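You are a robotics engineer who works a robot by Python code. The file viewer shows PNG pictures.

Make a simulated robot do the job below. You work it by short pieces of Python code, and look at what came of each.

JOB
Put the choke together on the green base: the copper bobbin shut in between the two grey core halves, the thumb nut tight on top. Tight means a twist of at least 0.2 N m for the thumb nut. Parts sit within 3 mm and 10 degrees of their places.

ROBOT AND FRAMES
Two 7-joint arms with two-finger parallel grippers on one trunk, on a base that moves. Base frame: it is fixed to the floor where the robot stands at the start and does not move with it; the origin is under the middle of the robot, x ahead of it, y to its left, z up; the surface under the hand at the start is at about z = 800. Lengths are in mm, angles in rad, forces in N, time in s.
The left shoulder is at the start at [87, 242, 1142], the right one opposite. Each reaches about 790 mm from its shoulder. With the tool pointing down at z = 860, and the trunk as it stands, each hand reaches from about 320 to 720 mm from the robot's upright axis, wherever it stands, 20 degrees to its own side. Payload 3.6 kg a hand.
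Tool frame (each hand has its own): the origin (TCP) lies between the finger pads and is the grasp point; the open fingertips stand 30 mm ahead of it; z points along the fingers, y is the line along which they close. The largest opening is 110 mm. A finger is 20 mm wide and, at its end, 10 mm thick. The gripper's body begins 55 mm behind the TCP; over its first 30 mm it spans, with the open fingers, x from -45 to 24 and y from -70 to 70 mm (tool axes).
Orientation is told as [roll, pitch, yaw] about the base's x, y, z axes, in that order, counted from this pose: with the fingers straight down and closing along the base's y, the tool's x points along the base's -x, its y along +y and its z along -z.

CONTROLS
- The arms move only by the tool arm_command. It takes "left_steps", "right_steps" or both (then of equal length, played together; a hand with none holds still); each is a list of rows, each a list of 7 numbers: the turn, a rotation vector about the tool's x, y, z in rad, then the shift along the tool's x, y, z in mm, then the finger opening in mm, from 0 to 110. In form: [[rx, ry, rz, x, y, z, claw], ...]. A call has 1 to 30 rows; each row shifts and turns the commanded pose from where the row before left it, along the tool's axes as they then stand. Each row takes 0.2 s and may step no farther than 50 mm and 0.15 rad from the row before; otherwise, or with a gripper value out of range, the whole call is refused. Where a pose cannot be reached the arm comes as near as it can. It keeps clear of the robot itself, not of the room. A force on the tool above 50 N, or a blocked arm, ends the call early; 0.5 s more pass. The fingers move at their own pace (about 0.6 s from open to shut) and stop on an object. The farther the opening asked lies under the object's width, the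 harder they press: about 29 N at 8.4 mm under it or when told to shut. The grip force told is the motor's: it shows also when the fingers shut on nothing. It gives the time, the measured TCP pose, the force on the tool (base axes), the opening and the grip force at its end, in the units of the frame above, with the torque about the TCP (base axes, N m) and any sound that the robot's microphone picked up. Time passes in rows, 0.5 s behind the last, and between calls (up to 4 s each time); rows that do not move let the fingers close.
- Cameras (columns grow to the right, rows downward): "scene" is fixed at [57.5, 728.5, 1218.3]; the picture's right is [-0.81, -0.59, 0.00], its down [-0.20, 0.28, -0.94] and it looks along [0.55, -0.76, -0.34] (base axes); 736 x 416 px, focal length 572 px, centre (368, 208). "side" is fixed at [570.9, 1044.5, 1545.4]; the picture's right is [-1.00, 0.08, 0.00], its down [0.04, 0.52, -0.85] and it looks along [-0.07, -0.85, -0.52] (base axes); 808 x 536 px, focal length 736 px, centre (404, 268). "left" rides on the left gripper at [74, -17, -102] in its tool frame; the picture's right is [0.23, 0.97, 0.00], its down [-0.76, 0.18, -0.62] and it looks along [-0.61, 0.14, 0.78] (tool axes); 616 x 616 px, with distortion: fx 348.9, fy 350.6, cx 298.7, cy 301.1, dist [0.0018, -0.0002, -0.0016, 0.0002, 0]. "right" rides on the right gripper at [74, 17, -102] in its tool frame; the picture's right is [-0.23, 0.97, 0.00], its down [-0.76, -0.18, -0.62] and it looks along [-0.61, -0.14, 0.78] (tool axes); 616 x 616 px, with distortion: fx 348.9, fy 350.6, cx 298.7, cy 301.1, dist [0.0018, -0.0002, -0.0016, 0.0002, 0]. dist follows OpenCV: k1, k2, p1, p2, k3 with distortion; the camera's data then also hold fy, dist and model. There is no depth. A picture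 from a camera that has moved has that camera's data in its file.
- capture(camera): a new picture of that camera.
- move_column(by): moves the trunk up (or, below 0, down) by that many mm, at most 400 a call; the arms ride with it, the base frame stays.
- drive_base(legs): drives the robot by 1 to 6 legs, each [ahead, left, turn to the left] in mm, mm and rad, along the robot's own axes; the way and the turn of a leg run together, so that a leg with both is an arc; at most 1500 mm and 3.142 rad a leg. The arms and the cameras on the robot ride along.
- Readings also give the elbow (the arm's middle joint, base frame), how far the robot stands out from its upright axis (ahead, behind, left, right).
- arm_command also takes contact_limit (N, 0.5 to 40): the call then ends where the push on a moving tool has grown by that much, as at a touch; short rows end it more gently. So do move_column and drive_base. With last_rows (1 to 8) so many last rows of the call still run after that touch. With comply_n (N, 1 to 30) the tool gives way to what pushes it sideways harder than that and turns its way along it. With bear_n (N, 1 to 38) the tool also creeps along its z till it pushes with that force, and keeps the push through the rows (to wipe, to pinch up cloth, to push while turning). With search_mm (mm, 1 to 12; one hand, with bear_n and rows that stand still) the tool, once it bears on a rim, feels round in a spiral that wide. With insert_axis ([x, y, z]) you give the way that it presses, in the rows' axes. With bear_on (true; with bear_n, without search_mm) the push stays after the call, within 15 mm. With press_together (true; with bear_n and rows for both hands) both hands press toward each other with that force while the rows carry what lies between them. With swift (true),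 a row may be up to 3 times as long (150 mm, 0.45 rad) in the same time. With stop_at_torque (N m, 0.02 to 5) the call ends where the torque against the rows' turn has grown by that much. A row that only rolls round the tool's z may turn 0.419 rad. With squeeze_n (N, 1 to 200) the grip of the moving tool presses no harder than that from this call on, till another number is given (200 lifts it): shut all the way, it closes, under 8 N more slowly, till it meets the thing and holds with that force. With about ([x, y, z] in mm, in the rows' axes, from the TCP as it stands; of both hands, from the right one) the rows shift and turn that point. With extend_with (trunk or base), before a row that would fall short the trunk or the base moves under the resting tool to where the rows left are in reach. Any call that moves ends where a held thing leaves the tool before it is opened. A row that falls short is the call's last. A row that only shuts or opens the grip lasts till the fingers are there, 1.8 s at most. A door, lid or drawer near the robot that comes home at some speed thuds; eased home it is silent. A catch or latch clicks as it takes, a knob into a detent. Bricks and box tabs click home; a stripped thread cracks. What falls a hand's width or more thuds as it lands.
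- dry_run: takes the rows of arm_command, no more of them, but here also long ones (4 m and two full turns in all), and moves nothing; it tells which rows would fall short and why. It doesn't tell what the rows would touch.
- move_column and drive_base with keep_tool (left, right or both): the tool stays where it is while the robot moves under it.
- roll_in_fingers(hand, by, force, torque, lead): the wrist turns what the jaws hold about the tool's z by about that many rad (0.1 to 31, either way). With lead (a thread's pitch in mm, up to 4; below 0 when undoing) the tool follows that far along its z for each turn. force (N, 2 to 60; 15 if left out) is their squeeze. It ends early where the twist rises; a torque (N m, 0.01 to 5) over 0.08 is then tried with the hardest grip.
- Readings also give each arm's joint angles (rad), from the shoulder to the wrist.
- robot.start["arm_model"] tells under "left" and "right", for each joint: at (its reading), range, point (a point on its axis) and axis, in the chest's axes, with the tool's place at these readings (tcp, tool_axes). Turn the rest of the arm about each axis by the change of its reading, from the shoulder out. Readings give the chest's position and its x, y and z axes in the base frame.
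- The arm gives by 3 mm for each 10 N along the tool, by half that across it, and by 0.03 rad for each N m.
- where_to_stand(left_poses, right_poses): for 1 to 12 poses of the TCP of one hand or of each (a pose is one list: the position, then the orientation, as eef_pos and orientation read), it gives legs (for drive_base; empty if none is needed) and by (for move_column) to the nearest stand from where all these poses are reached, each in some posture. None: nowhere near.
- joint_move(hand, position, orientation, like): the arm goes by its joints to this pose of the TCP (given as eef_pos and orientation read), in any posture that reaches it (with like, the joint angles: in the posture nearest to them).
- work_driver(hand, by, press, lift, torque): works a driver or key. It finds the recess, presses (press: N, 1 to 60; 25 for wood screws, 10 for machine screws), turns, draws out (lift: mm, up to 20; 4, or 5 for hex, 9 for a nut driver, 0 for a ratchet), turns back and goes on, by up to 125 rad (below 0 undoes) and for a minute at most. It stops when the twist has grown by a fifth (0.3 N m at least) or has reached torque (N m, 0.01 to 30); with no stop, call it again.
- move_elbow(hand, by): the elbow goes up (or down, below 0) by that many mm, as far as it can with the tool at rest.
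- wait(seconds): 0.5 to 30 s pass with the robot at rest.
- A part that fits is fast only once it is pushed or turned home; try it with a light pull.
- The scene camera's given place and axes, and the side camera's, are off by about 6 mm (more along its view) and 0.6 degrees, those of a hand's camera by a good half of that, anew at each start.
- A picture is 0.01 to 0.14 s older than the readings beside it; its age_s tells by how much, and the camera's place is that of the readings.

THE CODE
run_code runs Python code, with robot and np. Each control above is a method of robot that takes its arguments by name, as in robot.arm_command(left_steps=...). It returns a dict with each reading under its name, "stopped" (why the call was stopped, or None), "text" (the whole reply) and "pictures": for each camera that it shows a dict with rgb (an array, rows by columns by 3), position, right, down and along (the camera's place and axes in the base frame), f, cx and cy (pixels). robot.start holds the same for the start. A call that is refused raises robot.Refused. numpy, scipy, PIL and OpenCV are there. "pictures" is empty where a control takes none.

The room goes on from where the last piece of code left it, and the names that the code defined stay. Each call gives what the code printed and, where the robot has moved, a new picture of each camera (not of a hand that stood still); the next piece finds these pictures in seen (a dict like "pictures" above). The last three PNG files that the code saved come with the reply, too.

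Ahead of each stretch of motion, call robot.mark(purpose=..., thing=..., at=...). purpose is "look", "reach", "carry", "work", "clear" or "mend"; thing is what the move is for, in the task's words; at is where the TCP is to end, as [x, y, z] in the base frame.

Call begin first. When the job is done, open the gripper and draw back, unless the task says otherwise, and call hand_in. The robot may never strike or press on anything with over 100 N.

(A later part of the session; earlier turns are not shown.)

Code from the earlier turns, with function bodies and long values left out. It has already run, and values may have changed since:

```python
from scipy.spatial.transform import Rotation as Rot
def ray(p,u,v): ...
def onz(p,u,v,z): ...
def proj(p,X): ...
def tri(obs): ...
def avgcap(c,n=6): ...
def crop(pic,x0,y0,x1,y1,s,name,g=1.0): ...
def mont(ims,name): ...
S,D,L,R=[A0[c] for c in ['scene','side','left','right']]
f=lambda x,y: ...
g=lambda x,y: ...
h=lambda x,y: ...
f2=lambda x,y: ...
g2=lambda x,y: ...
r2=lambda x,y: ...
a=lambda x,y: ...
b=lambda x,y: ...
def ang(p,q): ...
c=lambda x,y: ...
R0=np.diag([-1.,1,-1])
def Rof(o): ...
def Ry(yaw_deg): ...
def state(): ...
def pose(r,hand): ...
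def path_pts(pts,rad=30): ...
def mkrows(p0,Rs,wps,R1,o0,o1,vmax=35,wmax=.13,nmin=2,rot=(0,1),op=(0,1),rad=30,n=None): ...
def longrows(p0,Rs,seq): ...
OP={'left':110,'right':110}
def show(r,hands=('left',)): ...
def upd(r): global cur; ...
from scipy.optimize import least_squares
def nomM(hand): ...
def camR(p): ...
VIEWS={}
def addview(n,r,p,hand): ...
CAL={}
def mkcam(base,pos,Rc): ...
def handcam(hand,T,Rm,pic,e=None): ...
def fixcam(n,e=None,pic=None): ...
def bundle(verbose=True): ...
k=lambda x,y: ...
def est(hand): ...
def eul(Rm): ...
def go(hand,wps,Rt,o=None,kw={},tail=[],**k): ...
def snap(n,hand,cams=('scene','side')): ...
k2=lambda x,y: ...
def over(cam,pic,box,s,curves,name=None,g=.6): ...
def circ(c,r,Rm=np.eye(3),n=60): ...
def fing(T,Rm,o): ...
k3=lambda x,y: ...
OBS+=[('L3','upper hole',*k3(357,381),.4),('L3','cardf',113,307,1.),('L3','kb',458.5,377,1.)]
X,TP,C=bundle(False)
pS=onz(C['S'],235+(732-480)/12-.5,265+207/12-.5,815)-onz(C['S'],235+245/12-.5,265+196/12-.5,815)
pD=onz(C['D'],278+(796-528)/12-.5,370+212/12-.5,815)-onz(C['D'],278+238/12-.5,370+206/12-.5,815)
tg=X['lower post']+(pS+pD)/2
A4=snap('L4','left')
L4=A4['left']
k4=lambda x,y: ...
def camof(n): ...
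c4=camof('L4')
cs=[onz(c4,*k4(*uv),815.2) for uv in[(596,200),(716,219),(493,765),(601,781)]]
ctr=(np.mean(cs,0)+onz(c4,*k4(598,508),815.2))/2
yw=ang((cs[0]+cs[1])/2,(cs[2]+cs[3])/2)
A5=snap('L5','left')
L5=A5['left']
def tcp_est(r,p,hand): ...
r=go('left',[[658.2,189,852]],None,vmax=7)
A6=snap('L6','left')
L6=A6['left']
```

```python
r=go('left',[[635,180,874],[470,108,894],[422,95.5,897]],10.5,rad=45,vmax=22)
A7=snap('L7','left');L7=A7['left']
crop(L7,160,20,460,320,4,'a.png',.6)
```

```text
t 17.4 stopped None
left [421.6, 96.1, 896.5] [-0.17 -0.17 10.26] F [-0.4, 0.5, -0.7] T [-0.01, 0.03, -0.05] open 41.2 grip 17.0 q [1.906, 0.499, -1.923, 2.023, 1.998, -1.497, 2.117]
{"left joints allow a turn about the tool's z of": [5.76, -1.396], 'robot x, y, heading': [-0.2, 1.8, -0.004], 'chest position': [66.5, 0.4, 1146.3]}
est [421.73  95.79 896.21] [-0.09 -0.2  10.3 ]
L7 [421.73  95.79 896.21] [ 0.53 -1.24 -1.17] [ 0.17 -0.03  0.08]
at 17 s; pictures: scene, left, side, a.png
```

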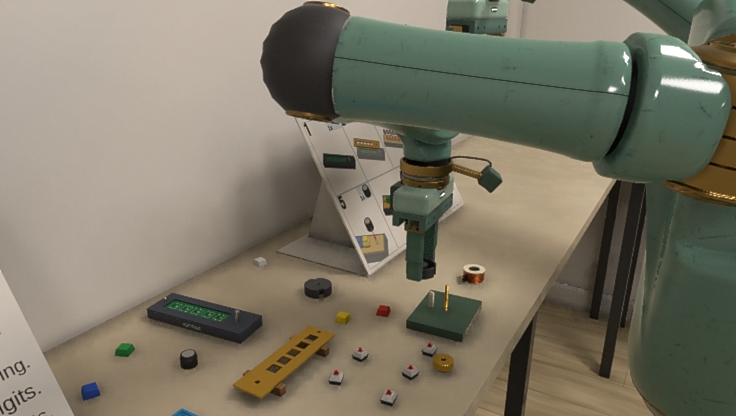

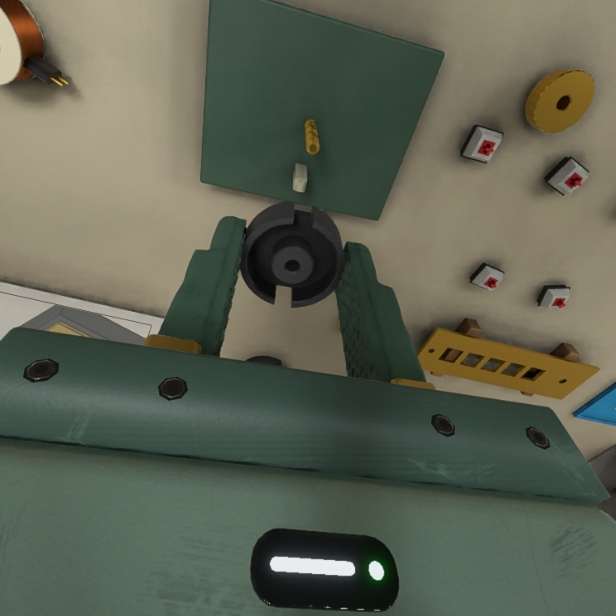

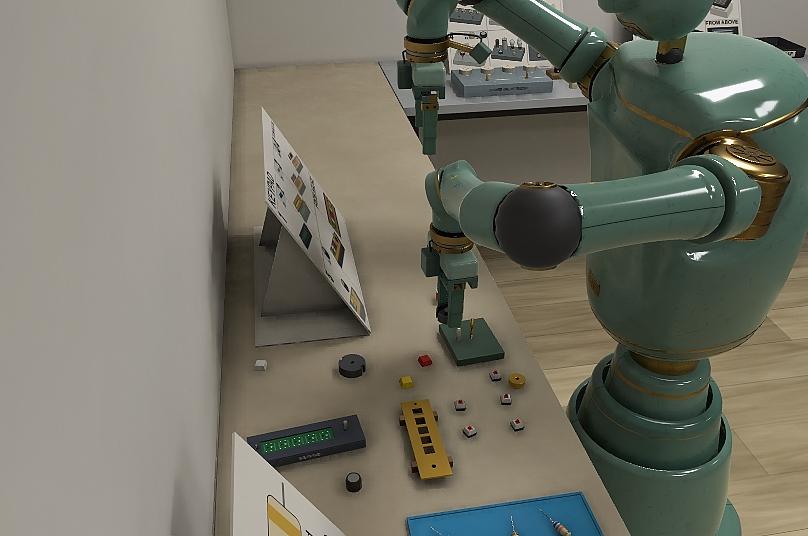

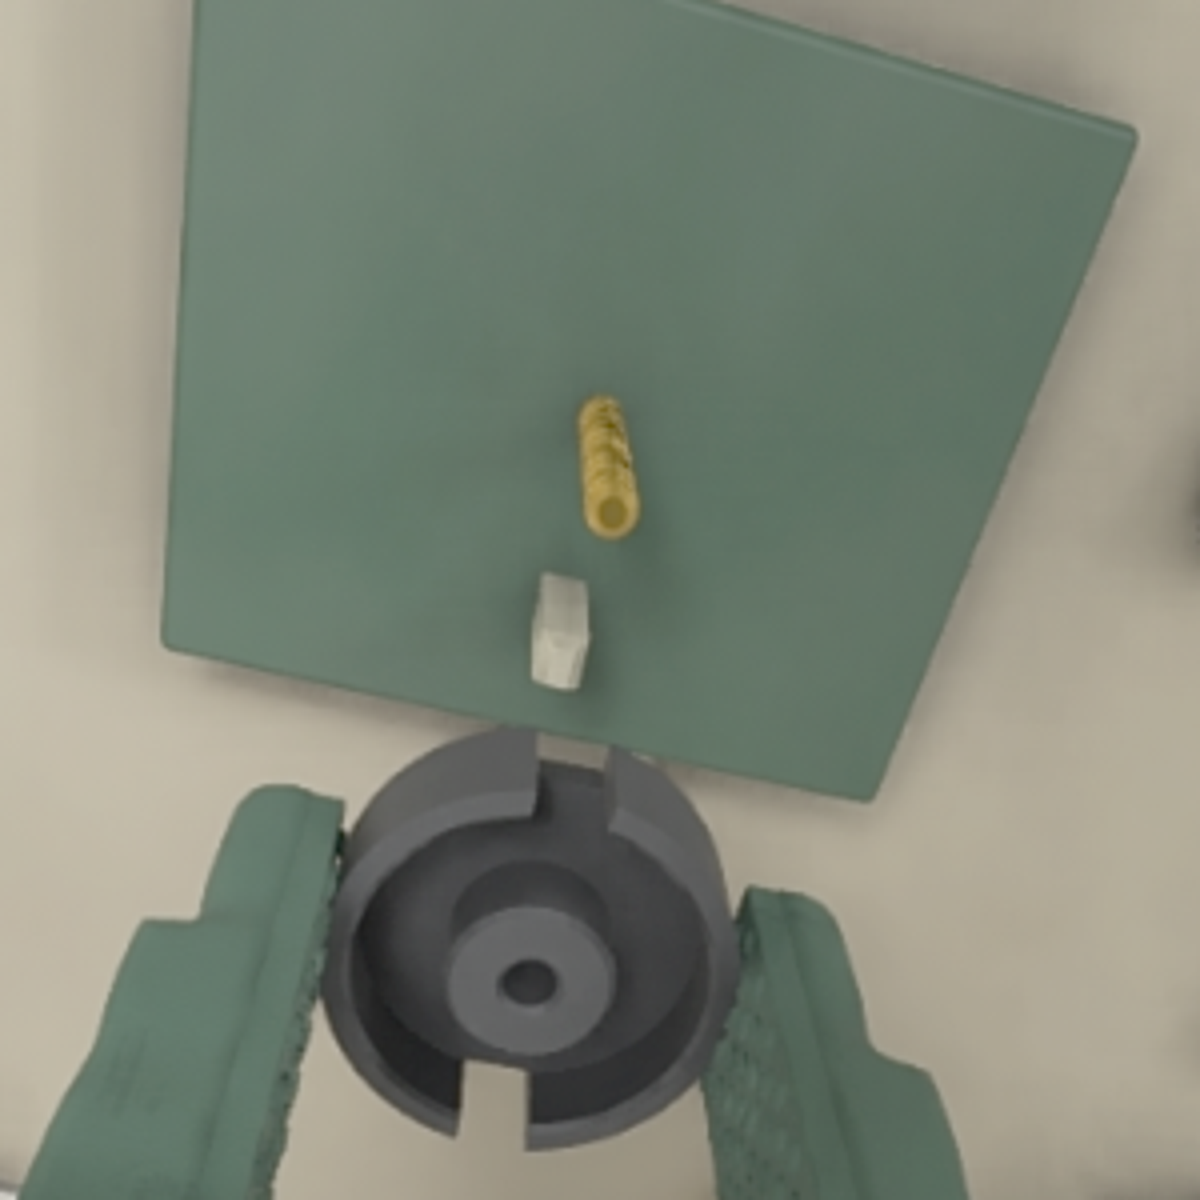

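```python
from scipy.ndimage import map_coordinates
def edgefit(cam,pic,model,x0,ws=(3,2,1.2),prior=None,thr=2.0,quiet=False):
    img=pic['rgb'].astype(float);x=np.array(x0,float)
    for w in ws:
        cv=model(x);E=[];N=[];W=[]
        for c in cv:
            uv=proj(cam,c);t=np.gradient(uv,axis=0);t/=np.linalg.norm(t,axis=1)[:,None];n=np.stack([-t[:,1],t[:,0]],1)
            s=np.arange(-w,w+.01,.1);q=uv[:,None,:]+s[None,:,None]*n[:,None,:]
            def smp(q):return np.stack([map_coordinates(img[...,k],[q[...,1],q[...,0]],order=1,mode='nearest') for k in range(3)],-1)
            G=np.linalg.norm(smp(q+.7*n[:,None,:])-smp(q-.7*n[:,None,:]),axis=-1)
            i=G.argmax(1);m=G.max(1);ww=np.maximum(G-.7*m[:,None],0)*(np.abs(s[None]-s[i][:,None])<1.2);sb=(ww*s).sum(1)/(ww.sum(1)+1e-9)
            ok=(m>thr)&(i>0)&(i<len(s)-1)&(uv.min(1)>3)&(uv[:,0]<img.shape[1]-4)&(uv[:,1]<img.shape[0]-4)
            E.append(uv+sb[:,None]*n);N.append(n);W.append(ok*1.)
        E,N,W=np.vstack(E),np.vstack(N),np.hstack(W)
        def res(x):
            r=((proj(cam,np.vstack(model(x)))-E)*N).sum(1)*W
            return np.r_[r,prior(x)] if prior else r
        so=least_squares(res,x,loss='soft_l1',f_scale=.25);x=so.x
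    if not quiet:print('edgefit',x,'rms',np.sqrt((so.fun[:len(W)]**2).sum()/W.sum()).round(2),int(W.sum()),len(W))
    return x
def arc(c,r,a0,a1,n=20):
    t=np.radians(np.linspace(a0,a1,n));return np.array(c)+np.stack([r*np.cos(t),r*np.sin(t),0*t],1)
def seg(a,b,n=20,m=.1): return np.array(a)+np.linspace(m,1-m,n)[:,None]*(np.array(b)-np.array(a))
def Rz(d): return Rot.from_euler('z',d,degrees=True).as_matrix()
# lower half in a level frame at the TCP (x away from camera)
def tcam(hand,pic): return handcam(hand,np.zeros(3),R0,pic)
def lowm(x,z=-16.6):
    cx,cy,yw,ro,ri,rp,hh,sw=x;cv=[arc([0,0,0],ro,15,70),arc([0,0,0],ro,-70,-15),arc([0,0,0],ri,16,164,40),arc([0,0,0],ri,-164,-16,40),arc([0,0,0],rp,0,350,50),arc([0,0,-hh],ro,120,166),arc([0,0,-hh],ro,-166,-125)]
    xo=np.sqrt(ro*ro-sw*sw)
    cv+=[seg([xo,sw,0],[xo,sw,-hh],12),seg([xo,-sw,0],[xo,-sw,-hh],12),seg([-xo,-sw,-5],[-xo,-sw,-hh],12)]
    return [c@Rz(yw).T+[cx,cy,z] for c in cv]
xl=edgefit(tcam('left',L7),L7,lowm,[0,0,0,21,18,8.5,13.5,3.6])
im1=over(tcam('left',L7),L7,(230,190,360,320),7,[(c,'yellow') for c in lowm(xl)])
im2=crop(L7,280,110,335,200,10,None,.8)
mont([im1,im2],'a.png')
def basem(x,z=815.7):
    cx,cy,yw,a,b=x;c=[[a,b,0],[-a,b,0],[-a,-b,0],[a,-b,0]]
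    cv=[seg(c[0],c[1],30),seg(c[1],c[2],30),seg(c[2],c[3],30),seg(c[3],[a,-15,0],15),seg([a,28,0],c[0],10)]
    return [c@Rz(yw).T+[cx,cy,z] for c in cv]
xb=edgefit(camof('L7'),L7,basem,[384.3,88.5,10.5,39.5,49.5],ws=(5,3,1.5))
xb0=edgefit(camof('L0'),L,basem,[384.3,88.5,10.5,39.5,49.5],ws=(2,1.5))
over(camof('L7'),L7,(180,0,460,240),5,[(c,'yellow') for c in basem(xb)],'b.png')
```

```text
edgefit [-0.87 -0.11  1.1  21.44 18.04  8.61 11.77  3.66] rms 0.34 233 246
edgefit [383.28  87.86  10.5   39.67  49.55] rms 0.11 108 115
edgefit [384.17  87.96  10.55  39.42  49.33] rms 0.26 105 115
at 17 s; pictures: a.png, b.png
```

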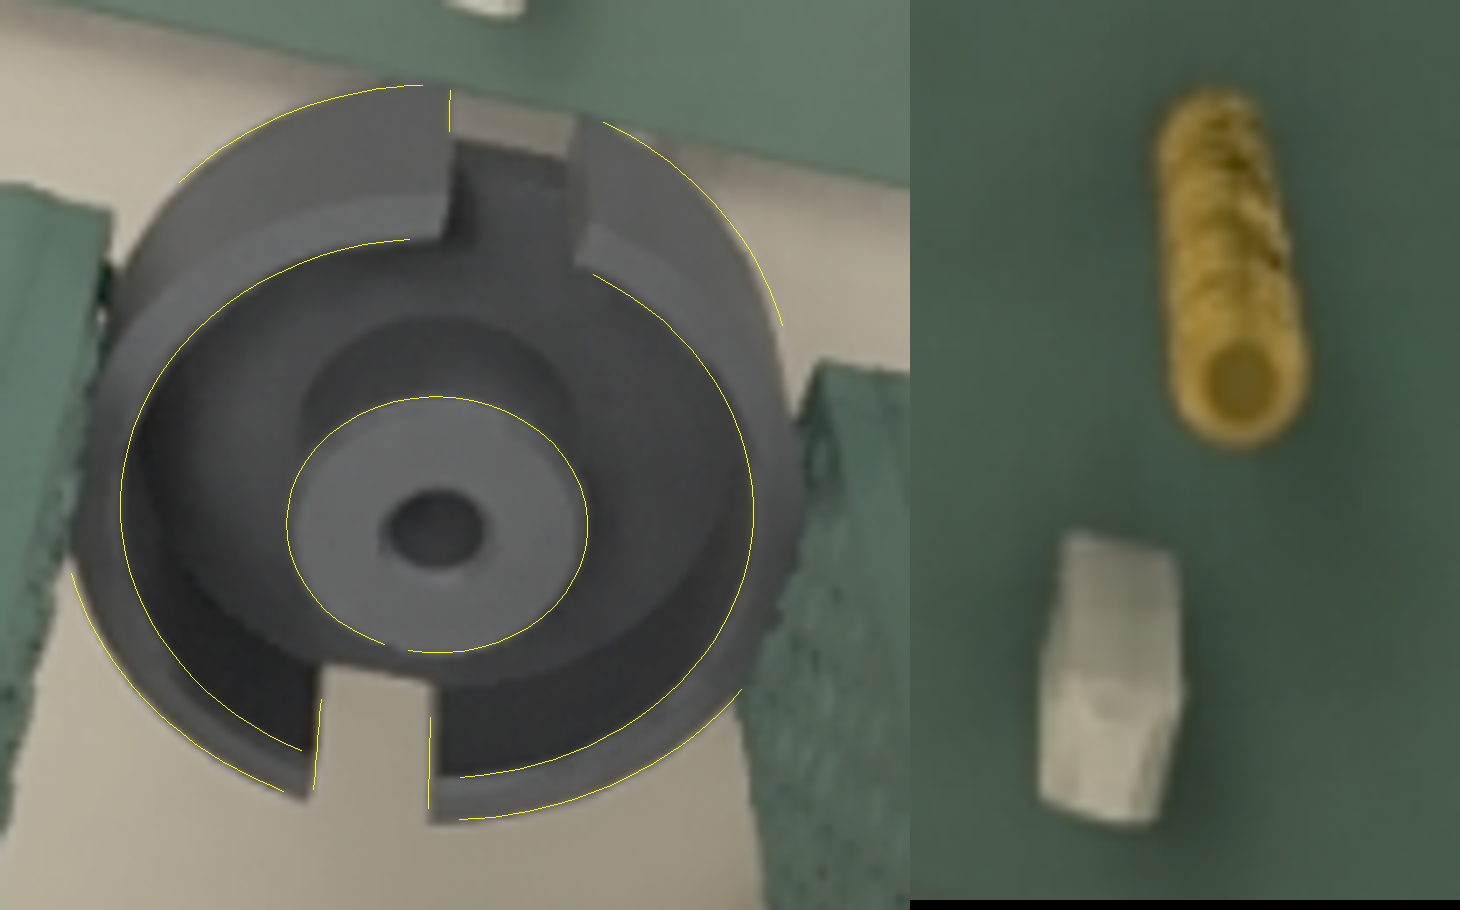

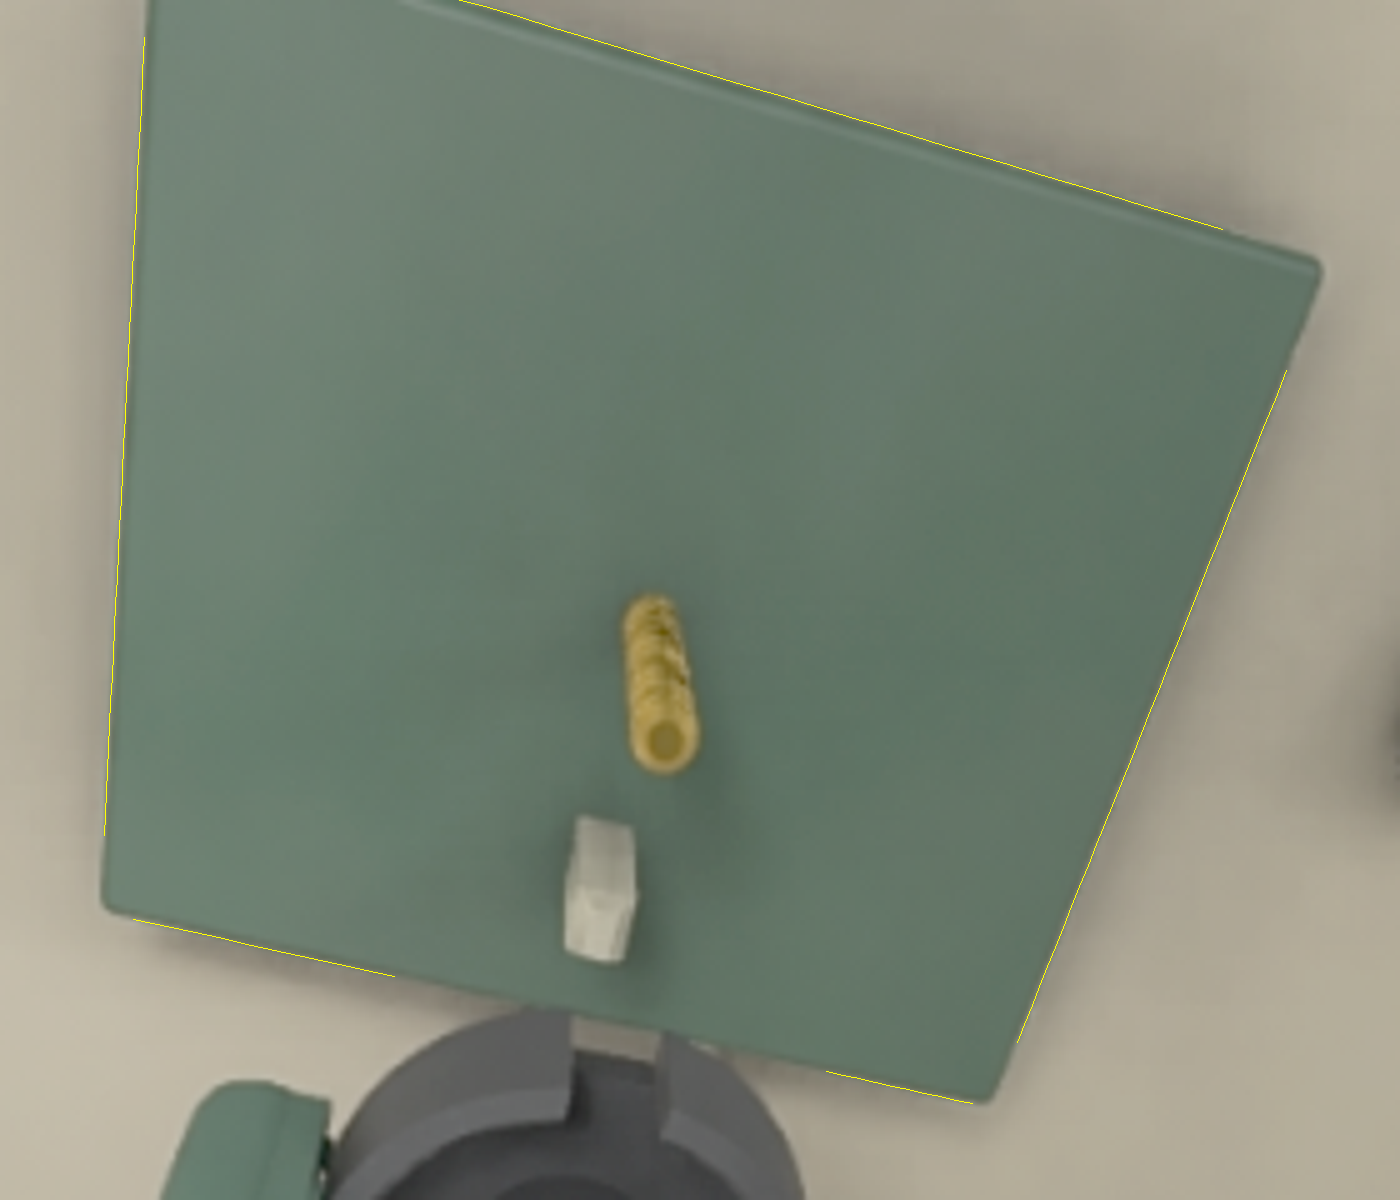

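```python
c7=camof('L7')
for z in(853,855,857):print(onz(c7,312.6,147.6,z))
xb=edgefit(c7,L7,lambda x:basem([*x[:3],40,50],x[3]),[383.3,87.9,10.5,814.2],ws=(2,1.5))
print('key',onz(c7,280+(1100-910)/10-.5,110+765/10-.5,839.5),onz(c7,280+(1065-910)/10-.5,110+528/10-.5,815),onz(c7,280+(1177-910)/10-.5,110+552/10-.5,815))
k7=lambda x,y:(230+x/7-.5,190+y/7-.5);tc=tcam('left',L7)
cs=[onz(tc,*k7(*uv),-16.6) for uv in[(452,194),(592,222),(306,802),(429,824)]]
print(np.mean(cs,0),ang((cs[0]+cs[1])/2,(cs[2]+cs[3])/2),np.linalg.norm(cs[0]-cs[1]),np.linalg.norm(cs[2]-cs[3]),np.linalg.norm(cs[0]-cs[3]))
x1=edgefit(tc,L7,lambda x:[arc([x[0],x[1],-16.6],x[2],16,164,40),arc([x[0],x[1],-16.6],x[2],-164,-16,40)],[-.8,0,18],ws=(2,1.5))
x2=edgefit(tc,L7,lambda x:[arc([x[0],x[1],-16.6],x[2],0,350,40)],[-.8,0,8.6],ws=(2,1.5))
```

```text
[383.65  88.24 853.  ]
[383.18  87.95 855.  ]
[382.71  87.66 857.  ]
edgefit [383.56  88.04  10.5  814.11] rms 0.12 108 115
key [404.46  91.24 839.5 ] [402.5   88.48 815.  ] [401.32  94.19 815.  ]
[ -0.34   0.04 -16.6 ] 0.2877078917273181 7.481637292940101 7.845378950231506 42.2939305804625
edgefit [-0.92 -0.09 18.06] rms 0.35 79 80
edgefit [-0.89 -0.13  8.6 ] rms 0.4 38 40
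at 17 s; pictures: none, as the robot has not moved
```

```python
r=go('left',[[390,89.2,895],[384.0,88.1,889.5]],10.2,vmax=12,rad=8)
A8=snap('L8','left');L8=A8['left'];c8=camof('L8')
def basev(x,segs):
    cx,cy,yw,z=x
    return [seg([*a,0],[*b,0],25,0)@Rz(yw).T+[cx,cy,z] for a,b in segs]
SG=[((-40,-45),(-40,45)),((-35,50),(35,50)),((-35,-50),(15,-50))]
xb=edgefit(c8,L8,lambda x:basev([*x,814.1],SG),[383.5,88,10.5],ws=(5,3,1.5))
edgefit(c8,L8,lambda x:basev(x,SG),[*xb,814.1],ws=(3,1.5))
over(c8,L8,(170,40,470,320),4,[(c,'yellow') for c in basev([*xb,814.1],SG)],'a.png')
mont([crop(A8['scene'],405,240,495,330,8,None,.7),crop(A8['side'],435,280,515,360,9,None,.7)],'b.png')
```

```text
t 18.7 stopped None
left [384.8, 89.1, 889.0] [-0.34  0.23 10.37] F [0.2, -0.1, -0.8] T [-0.01, -0.03, 0.02] open 41.2 grip 17.0 q [1.908, 0.482, -1.946, 2.14, 1.943, -1.468, 2.244]
{"left joints allow a turn about the tool's z of": [5.76, -0.873], 'robot x, y, heading': [-0.2, 1.8, -0.004], 'chest position': [66.5, 0.5, 1146.3]}
est [384.8   88.84 889.17] [-0.32  0.17 10.4 ]
L8 [384.8   88.84 889.17] [ 0.   -1.04  0.69] [ 0.06 -0.11  0.06]
edgefit [384.06  88.93  10.65] rms 0.46 72 75
edgefit [384.23  88.89  10.66 813.28] rms 0.26 71 75
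at 19 s; pictures: scene, left, side, a.png, b.png
```

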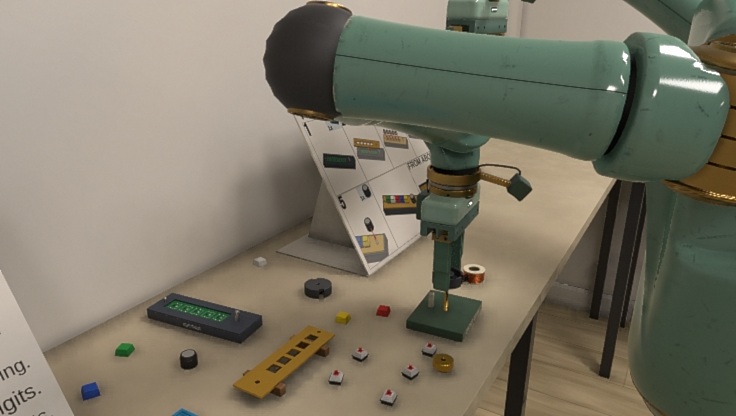

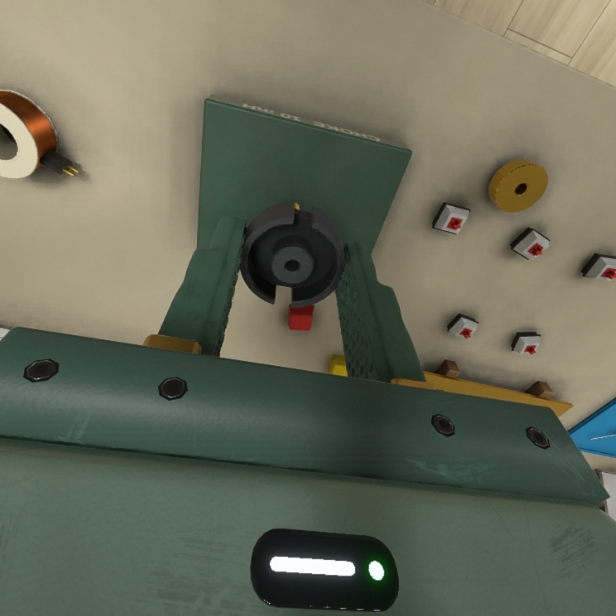

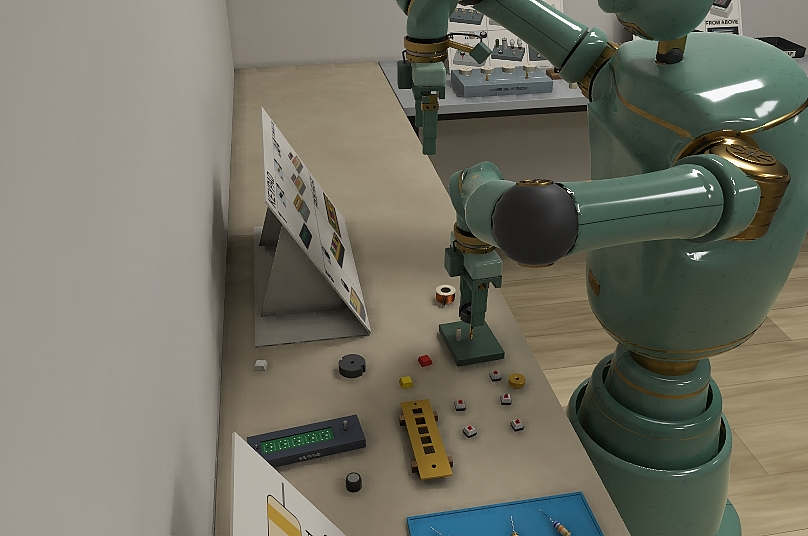

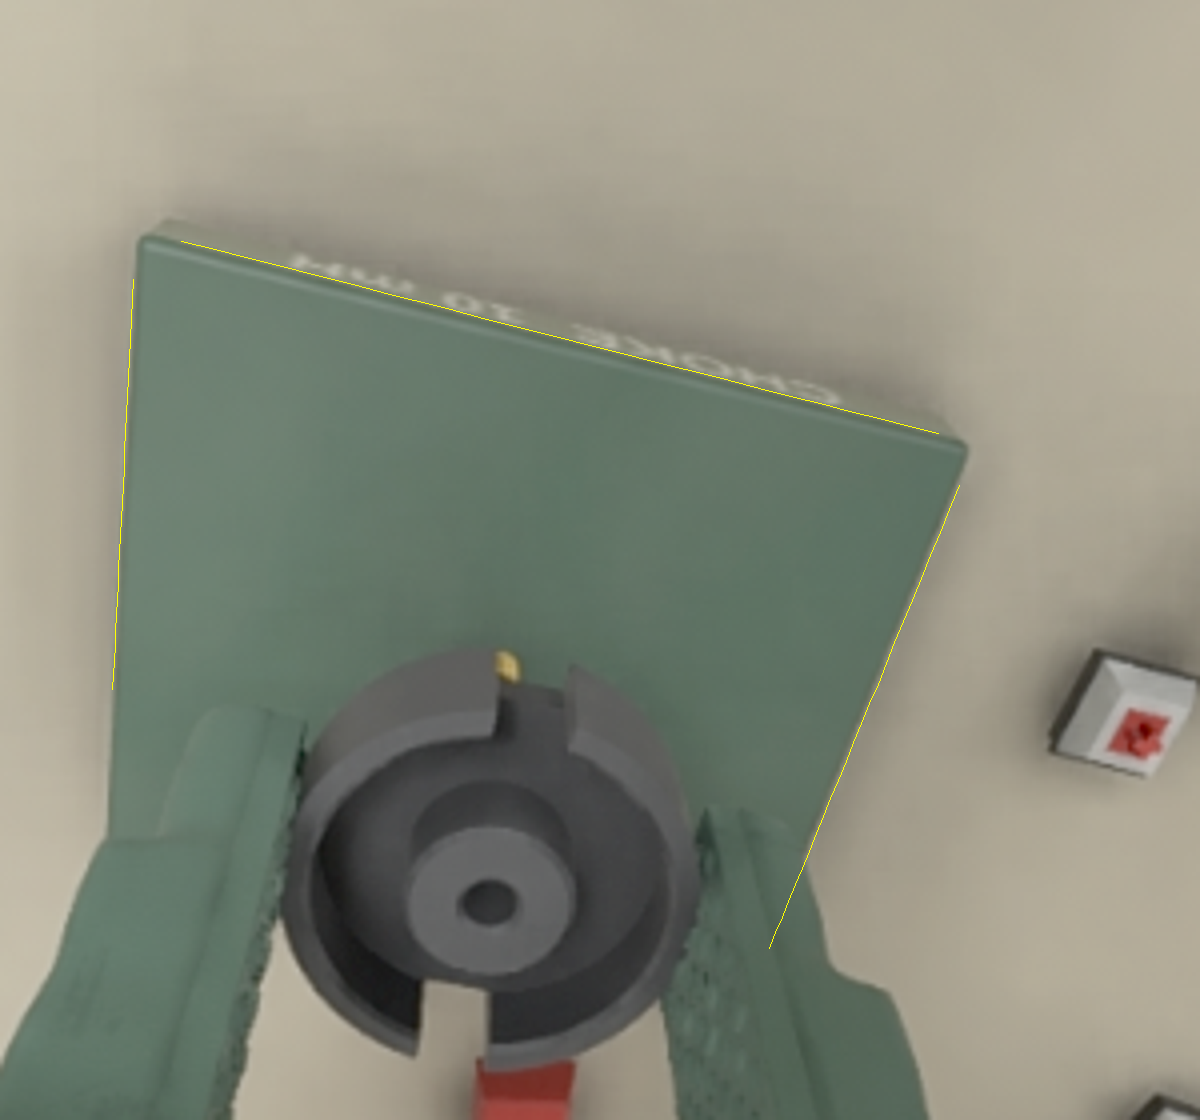

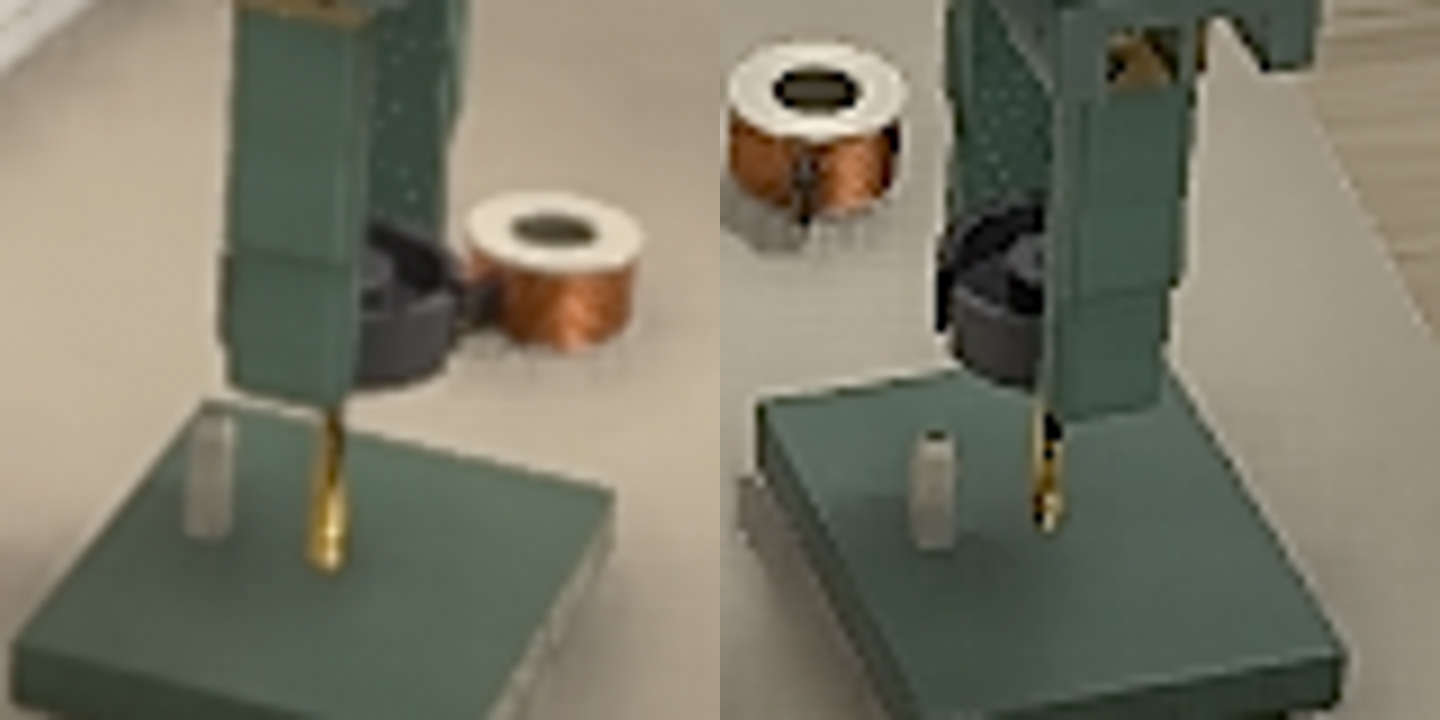

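```python
r=go('left',[[384.7,88.9,885],[384.7,88.9,844.5]],10.3,vmax=3.2,rad=2,rot=(0,.1),n=20,kw=dict(contact_limit=5))
A9=snap('L9','left');L9=A9['left'];c9=camof('L9')
crop(L9,200,180,380,330,7,'a.png',.55)
mont([crop(A9['scene'],405,250,495,340,8,None,.7),crop(A9['side'],435,290,515,370,9,None,.7)],'b.png')
```

```text
t 23.2 stopped stopped in row 20 (left hand): the force on the tool changed by as much as was asked; the commanded pose now lies on the row's line, as far along as the tool got
left [385.4, 88.4, 848.0] [ 0.23  0.11 10.26] F [-1.1, -0.8, -0.7] T [-0.02, -0.01, 0.02] open 41.2 grip 17.1 q [1.812, 0.461, -1.991, 2.098, 1.817, -1.429, 2.244]
{"left joints allow a turn about the tool's z of": [5.411, -1.047], 'robot x, y, heading': [-0.2, 1.8, -0.004], 'chest position': [66.4, 0.3, 1146.3], 'stopped in row 20 (left hand)': "the force on the tool changed by as much as was asked; the commanded pose now lies on the row's line, as far along as the tool got"}
est [384.88  88.37 848.09] [ 0.19  0.09 10.33]
L9 [384.88  88.37 848.09] [-2.08 -0.11  0.34] [-0.07 -0.07  0.15]
at 23 s; pictures: scene, left, side, a.png, b.png
```

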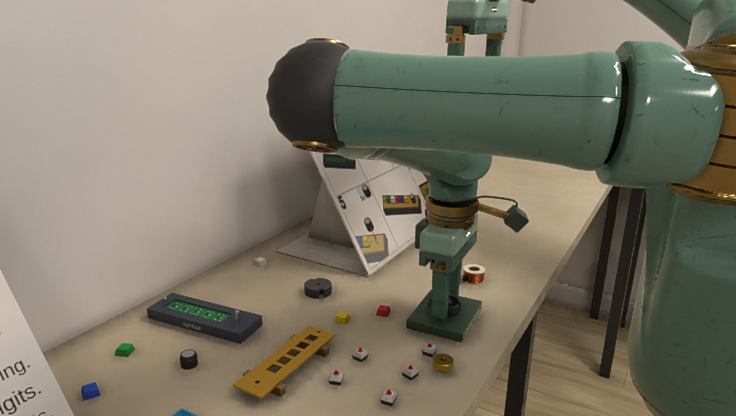

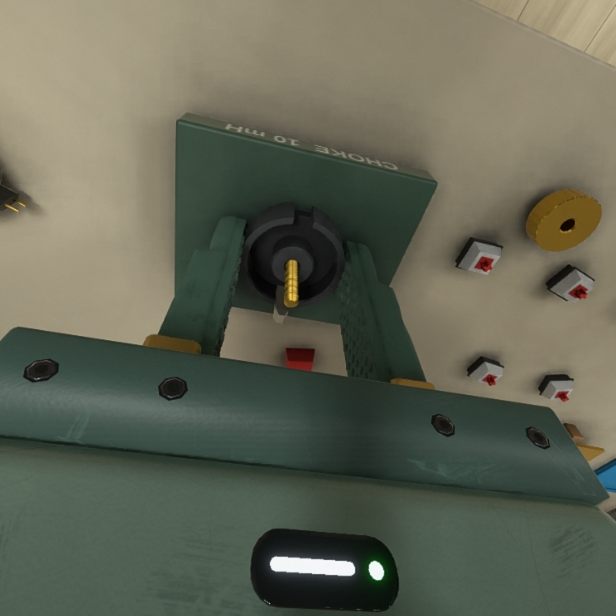

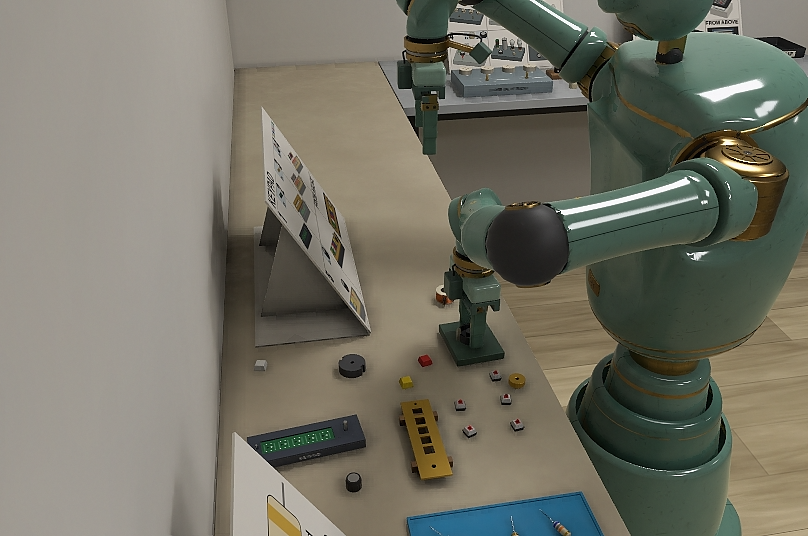

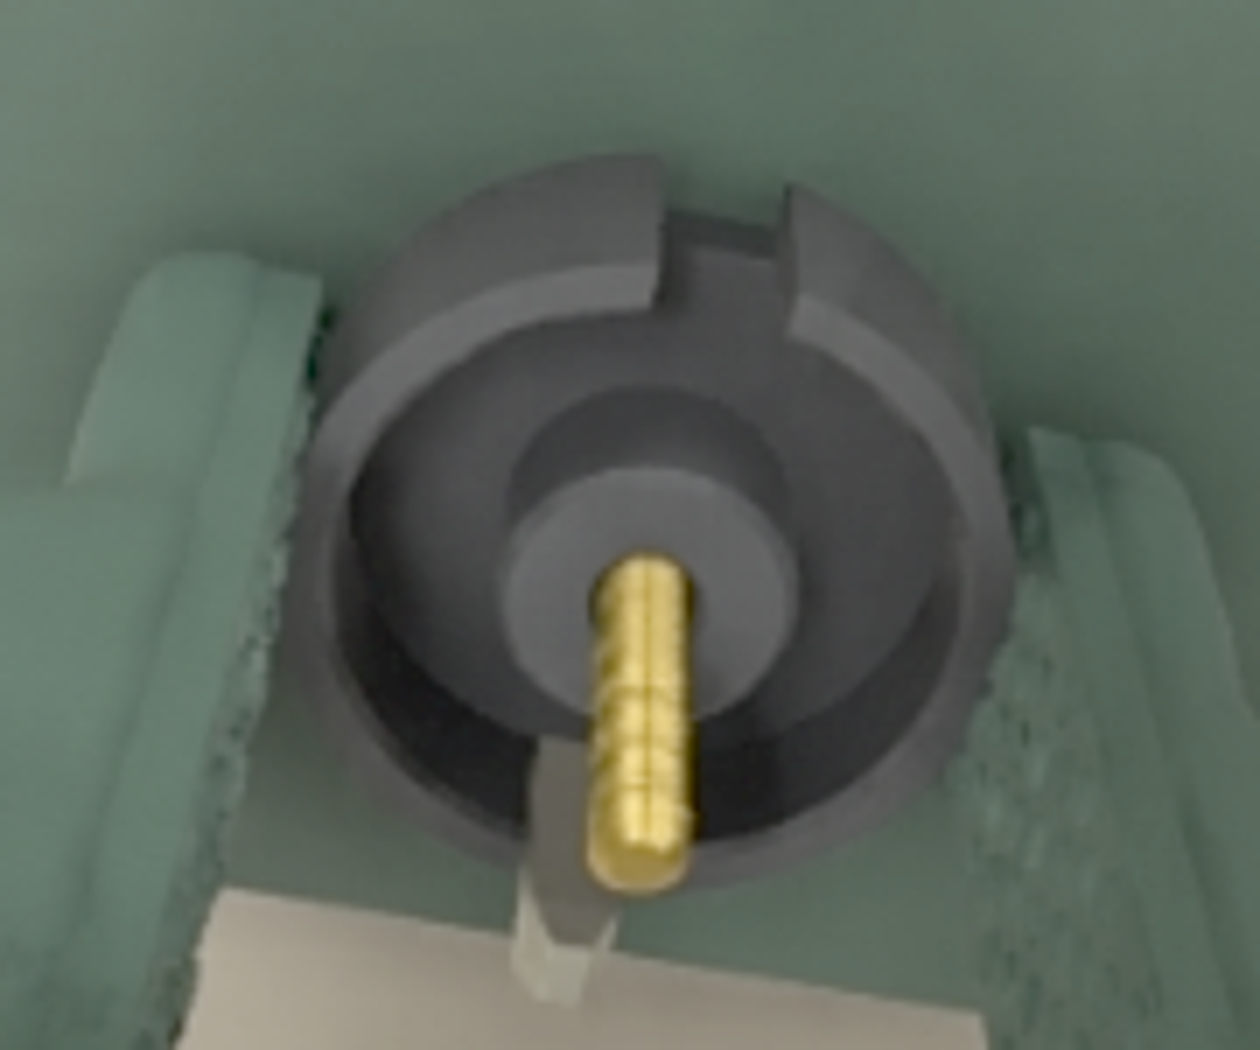

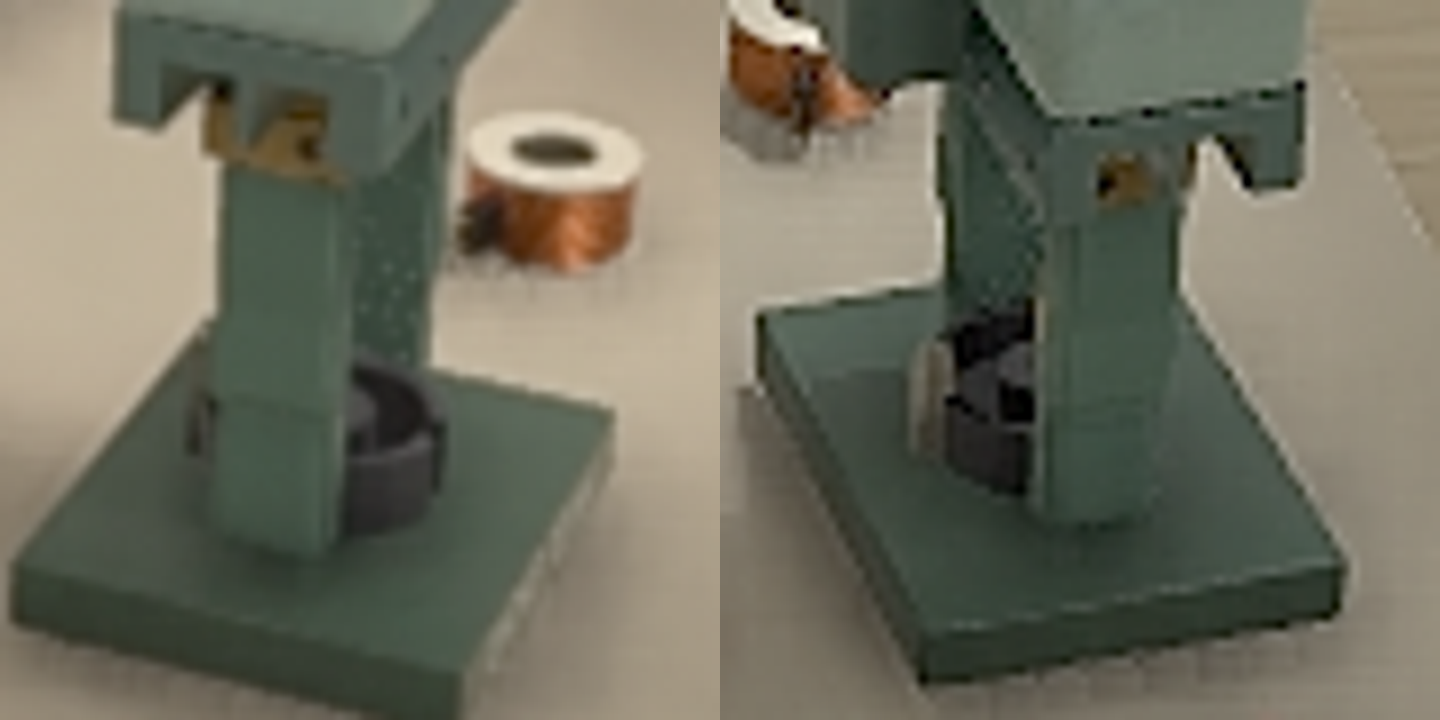

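```python
robot.mark(purpose='clear',thing='lower grey core half',at=[579,135,875])
r=upd(robot.arm_command(left_steps=[[0,0,0,0,0,0.8,0],[0,0,0,0,0,0,58]]));OP['left']=58;show(r)
r=go('left',[[385,88.5,905],[560,131,900],[579,135,875]],-34,rad=25,rot=(.25,.85),vmax=35)
A10=snap('L10','left');L10=A10['left']
robot.mark(purpose='reach',thing='copper bobbin',at=[408,-52,842])
r=go('right',[[409,-53,910],[408,-52,872]],-101,56,rad=60,rot=(0,.92),wmax=.145)
A11=snap('R11','right');R11=A11['right']
crop(R11,220,130,400,290,7,'a.png',.7)
mont([crop(A10['scene'],405,250,495,340,8,None,.7),crop(A10['side'],435,290,515,370,9,None,.7)],'b.png')
```

```text
t 23.8 stopped None
left [384.6, 88.7, 845.4] [ 0.23  0.11 10.26] F [0.2, 0.4, -0.2] T [0.04, -0.02, -0.01] open 58.1 grip 0.1 q [1.808, 0.459, -1.993, 2.094, 1.813, -1.428, 2.246]
{"left joints allow a turn about the tool's z of": [5.411, -1.047], 'robot x, y, heading': [-0.2, 1.8, -0.004], 'chest position': [66.4, 0.4, 1146.3]}
t 27.0 stopped None
left [578.3, 134.4, 876.0] [ -0.11  -0.17 -34.21] F [0.6, 0.4, 0.2] T [0.0, -0.01, 0.05] open 58.1 grip 0.1 q [1.702, 0.419, -1.73, 1.333, 2.058, -1.651, 0.82]
{"left joints allow a turn about the tool's z of": [4.014, -2.618], 'robot x, y, heading': [-0.2, 1.8, -0.004], 'chest position': [66.5, 0.4, 1146.3]}
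est [578.45 134.46 875.99] [ -0.04  -0.15 -34.18]
L10 [578.45 134.46 875.99] [ 0.6   0.26 -0.02] [ 0.14 -0.04  0.04]
t 31.1 stopped None
right [406.8, -53.3, 871.3] [  -0.11    0.   -101.18] F [-0.5, 0.0, 0.2] T [-0.04, -0.02, -0.03] open 55.9 grip 0.0 q [1.723, 0.396, -1.798, 1.974, -2.183, 1.627, -0.267]
{"right joints allow a turn about the tool's z of": [3.665, -2.793], 'robot x, y, heading': [-0.2, 1.8, -0.004], 'chest position': [66.5, 0.5, 1146.3]}
est [407.11 -53.24 871.43] [  -0.15    0.02 -101.23]
R11 [407.11 -53.24 871.43] [1.26 0.23 0.52] [ 0.05  0.07 -0.08]
at 31 s; pictures: scene, right, left, side, a.png, b.png
```

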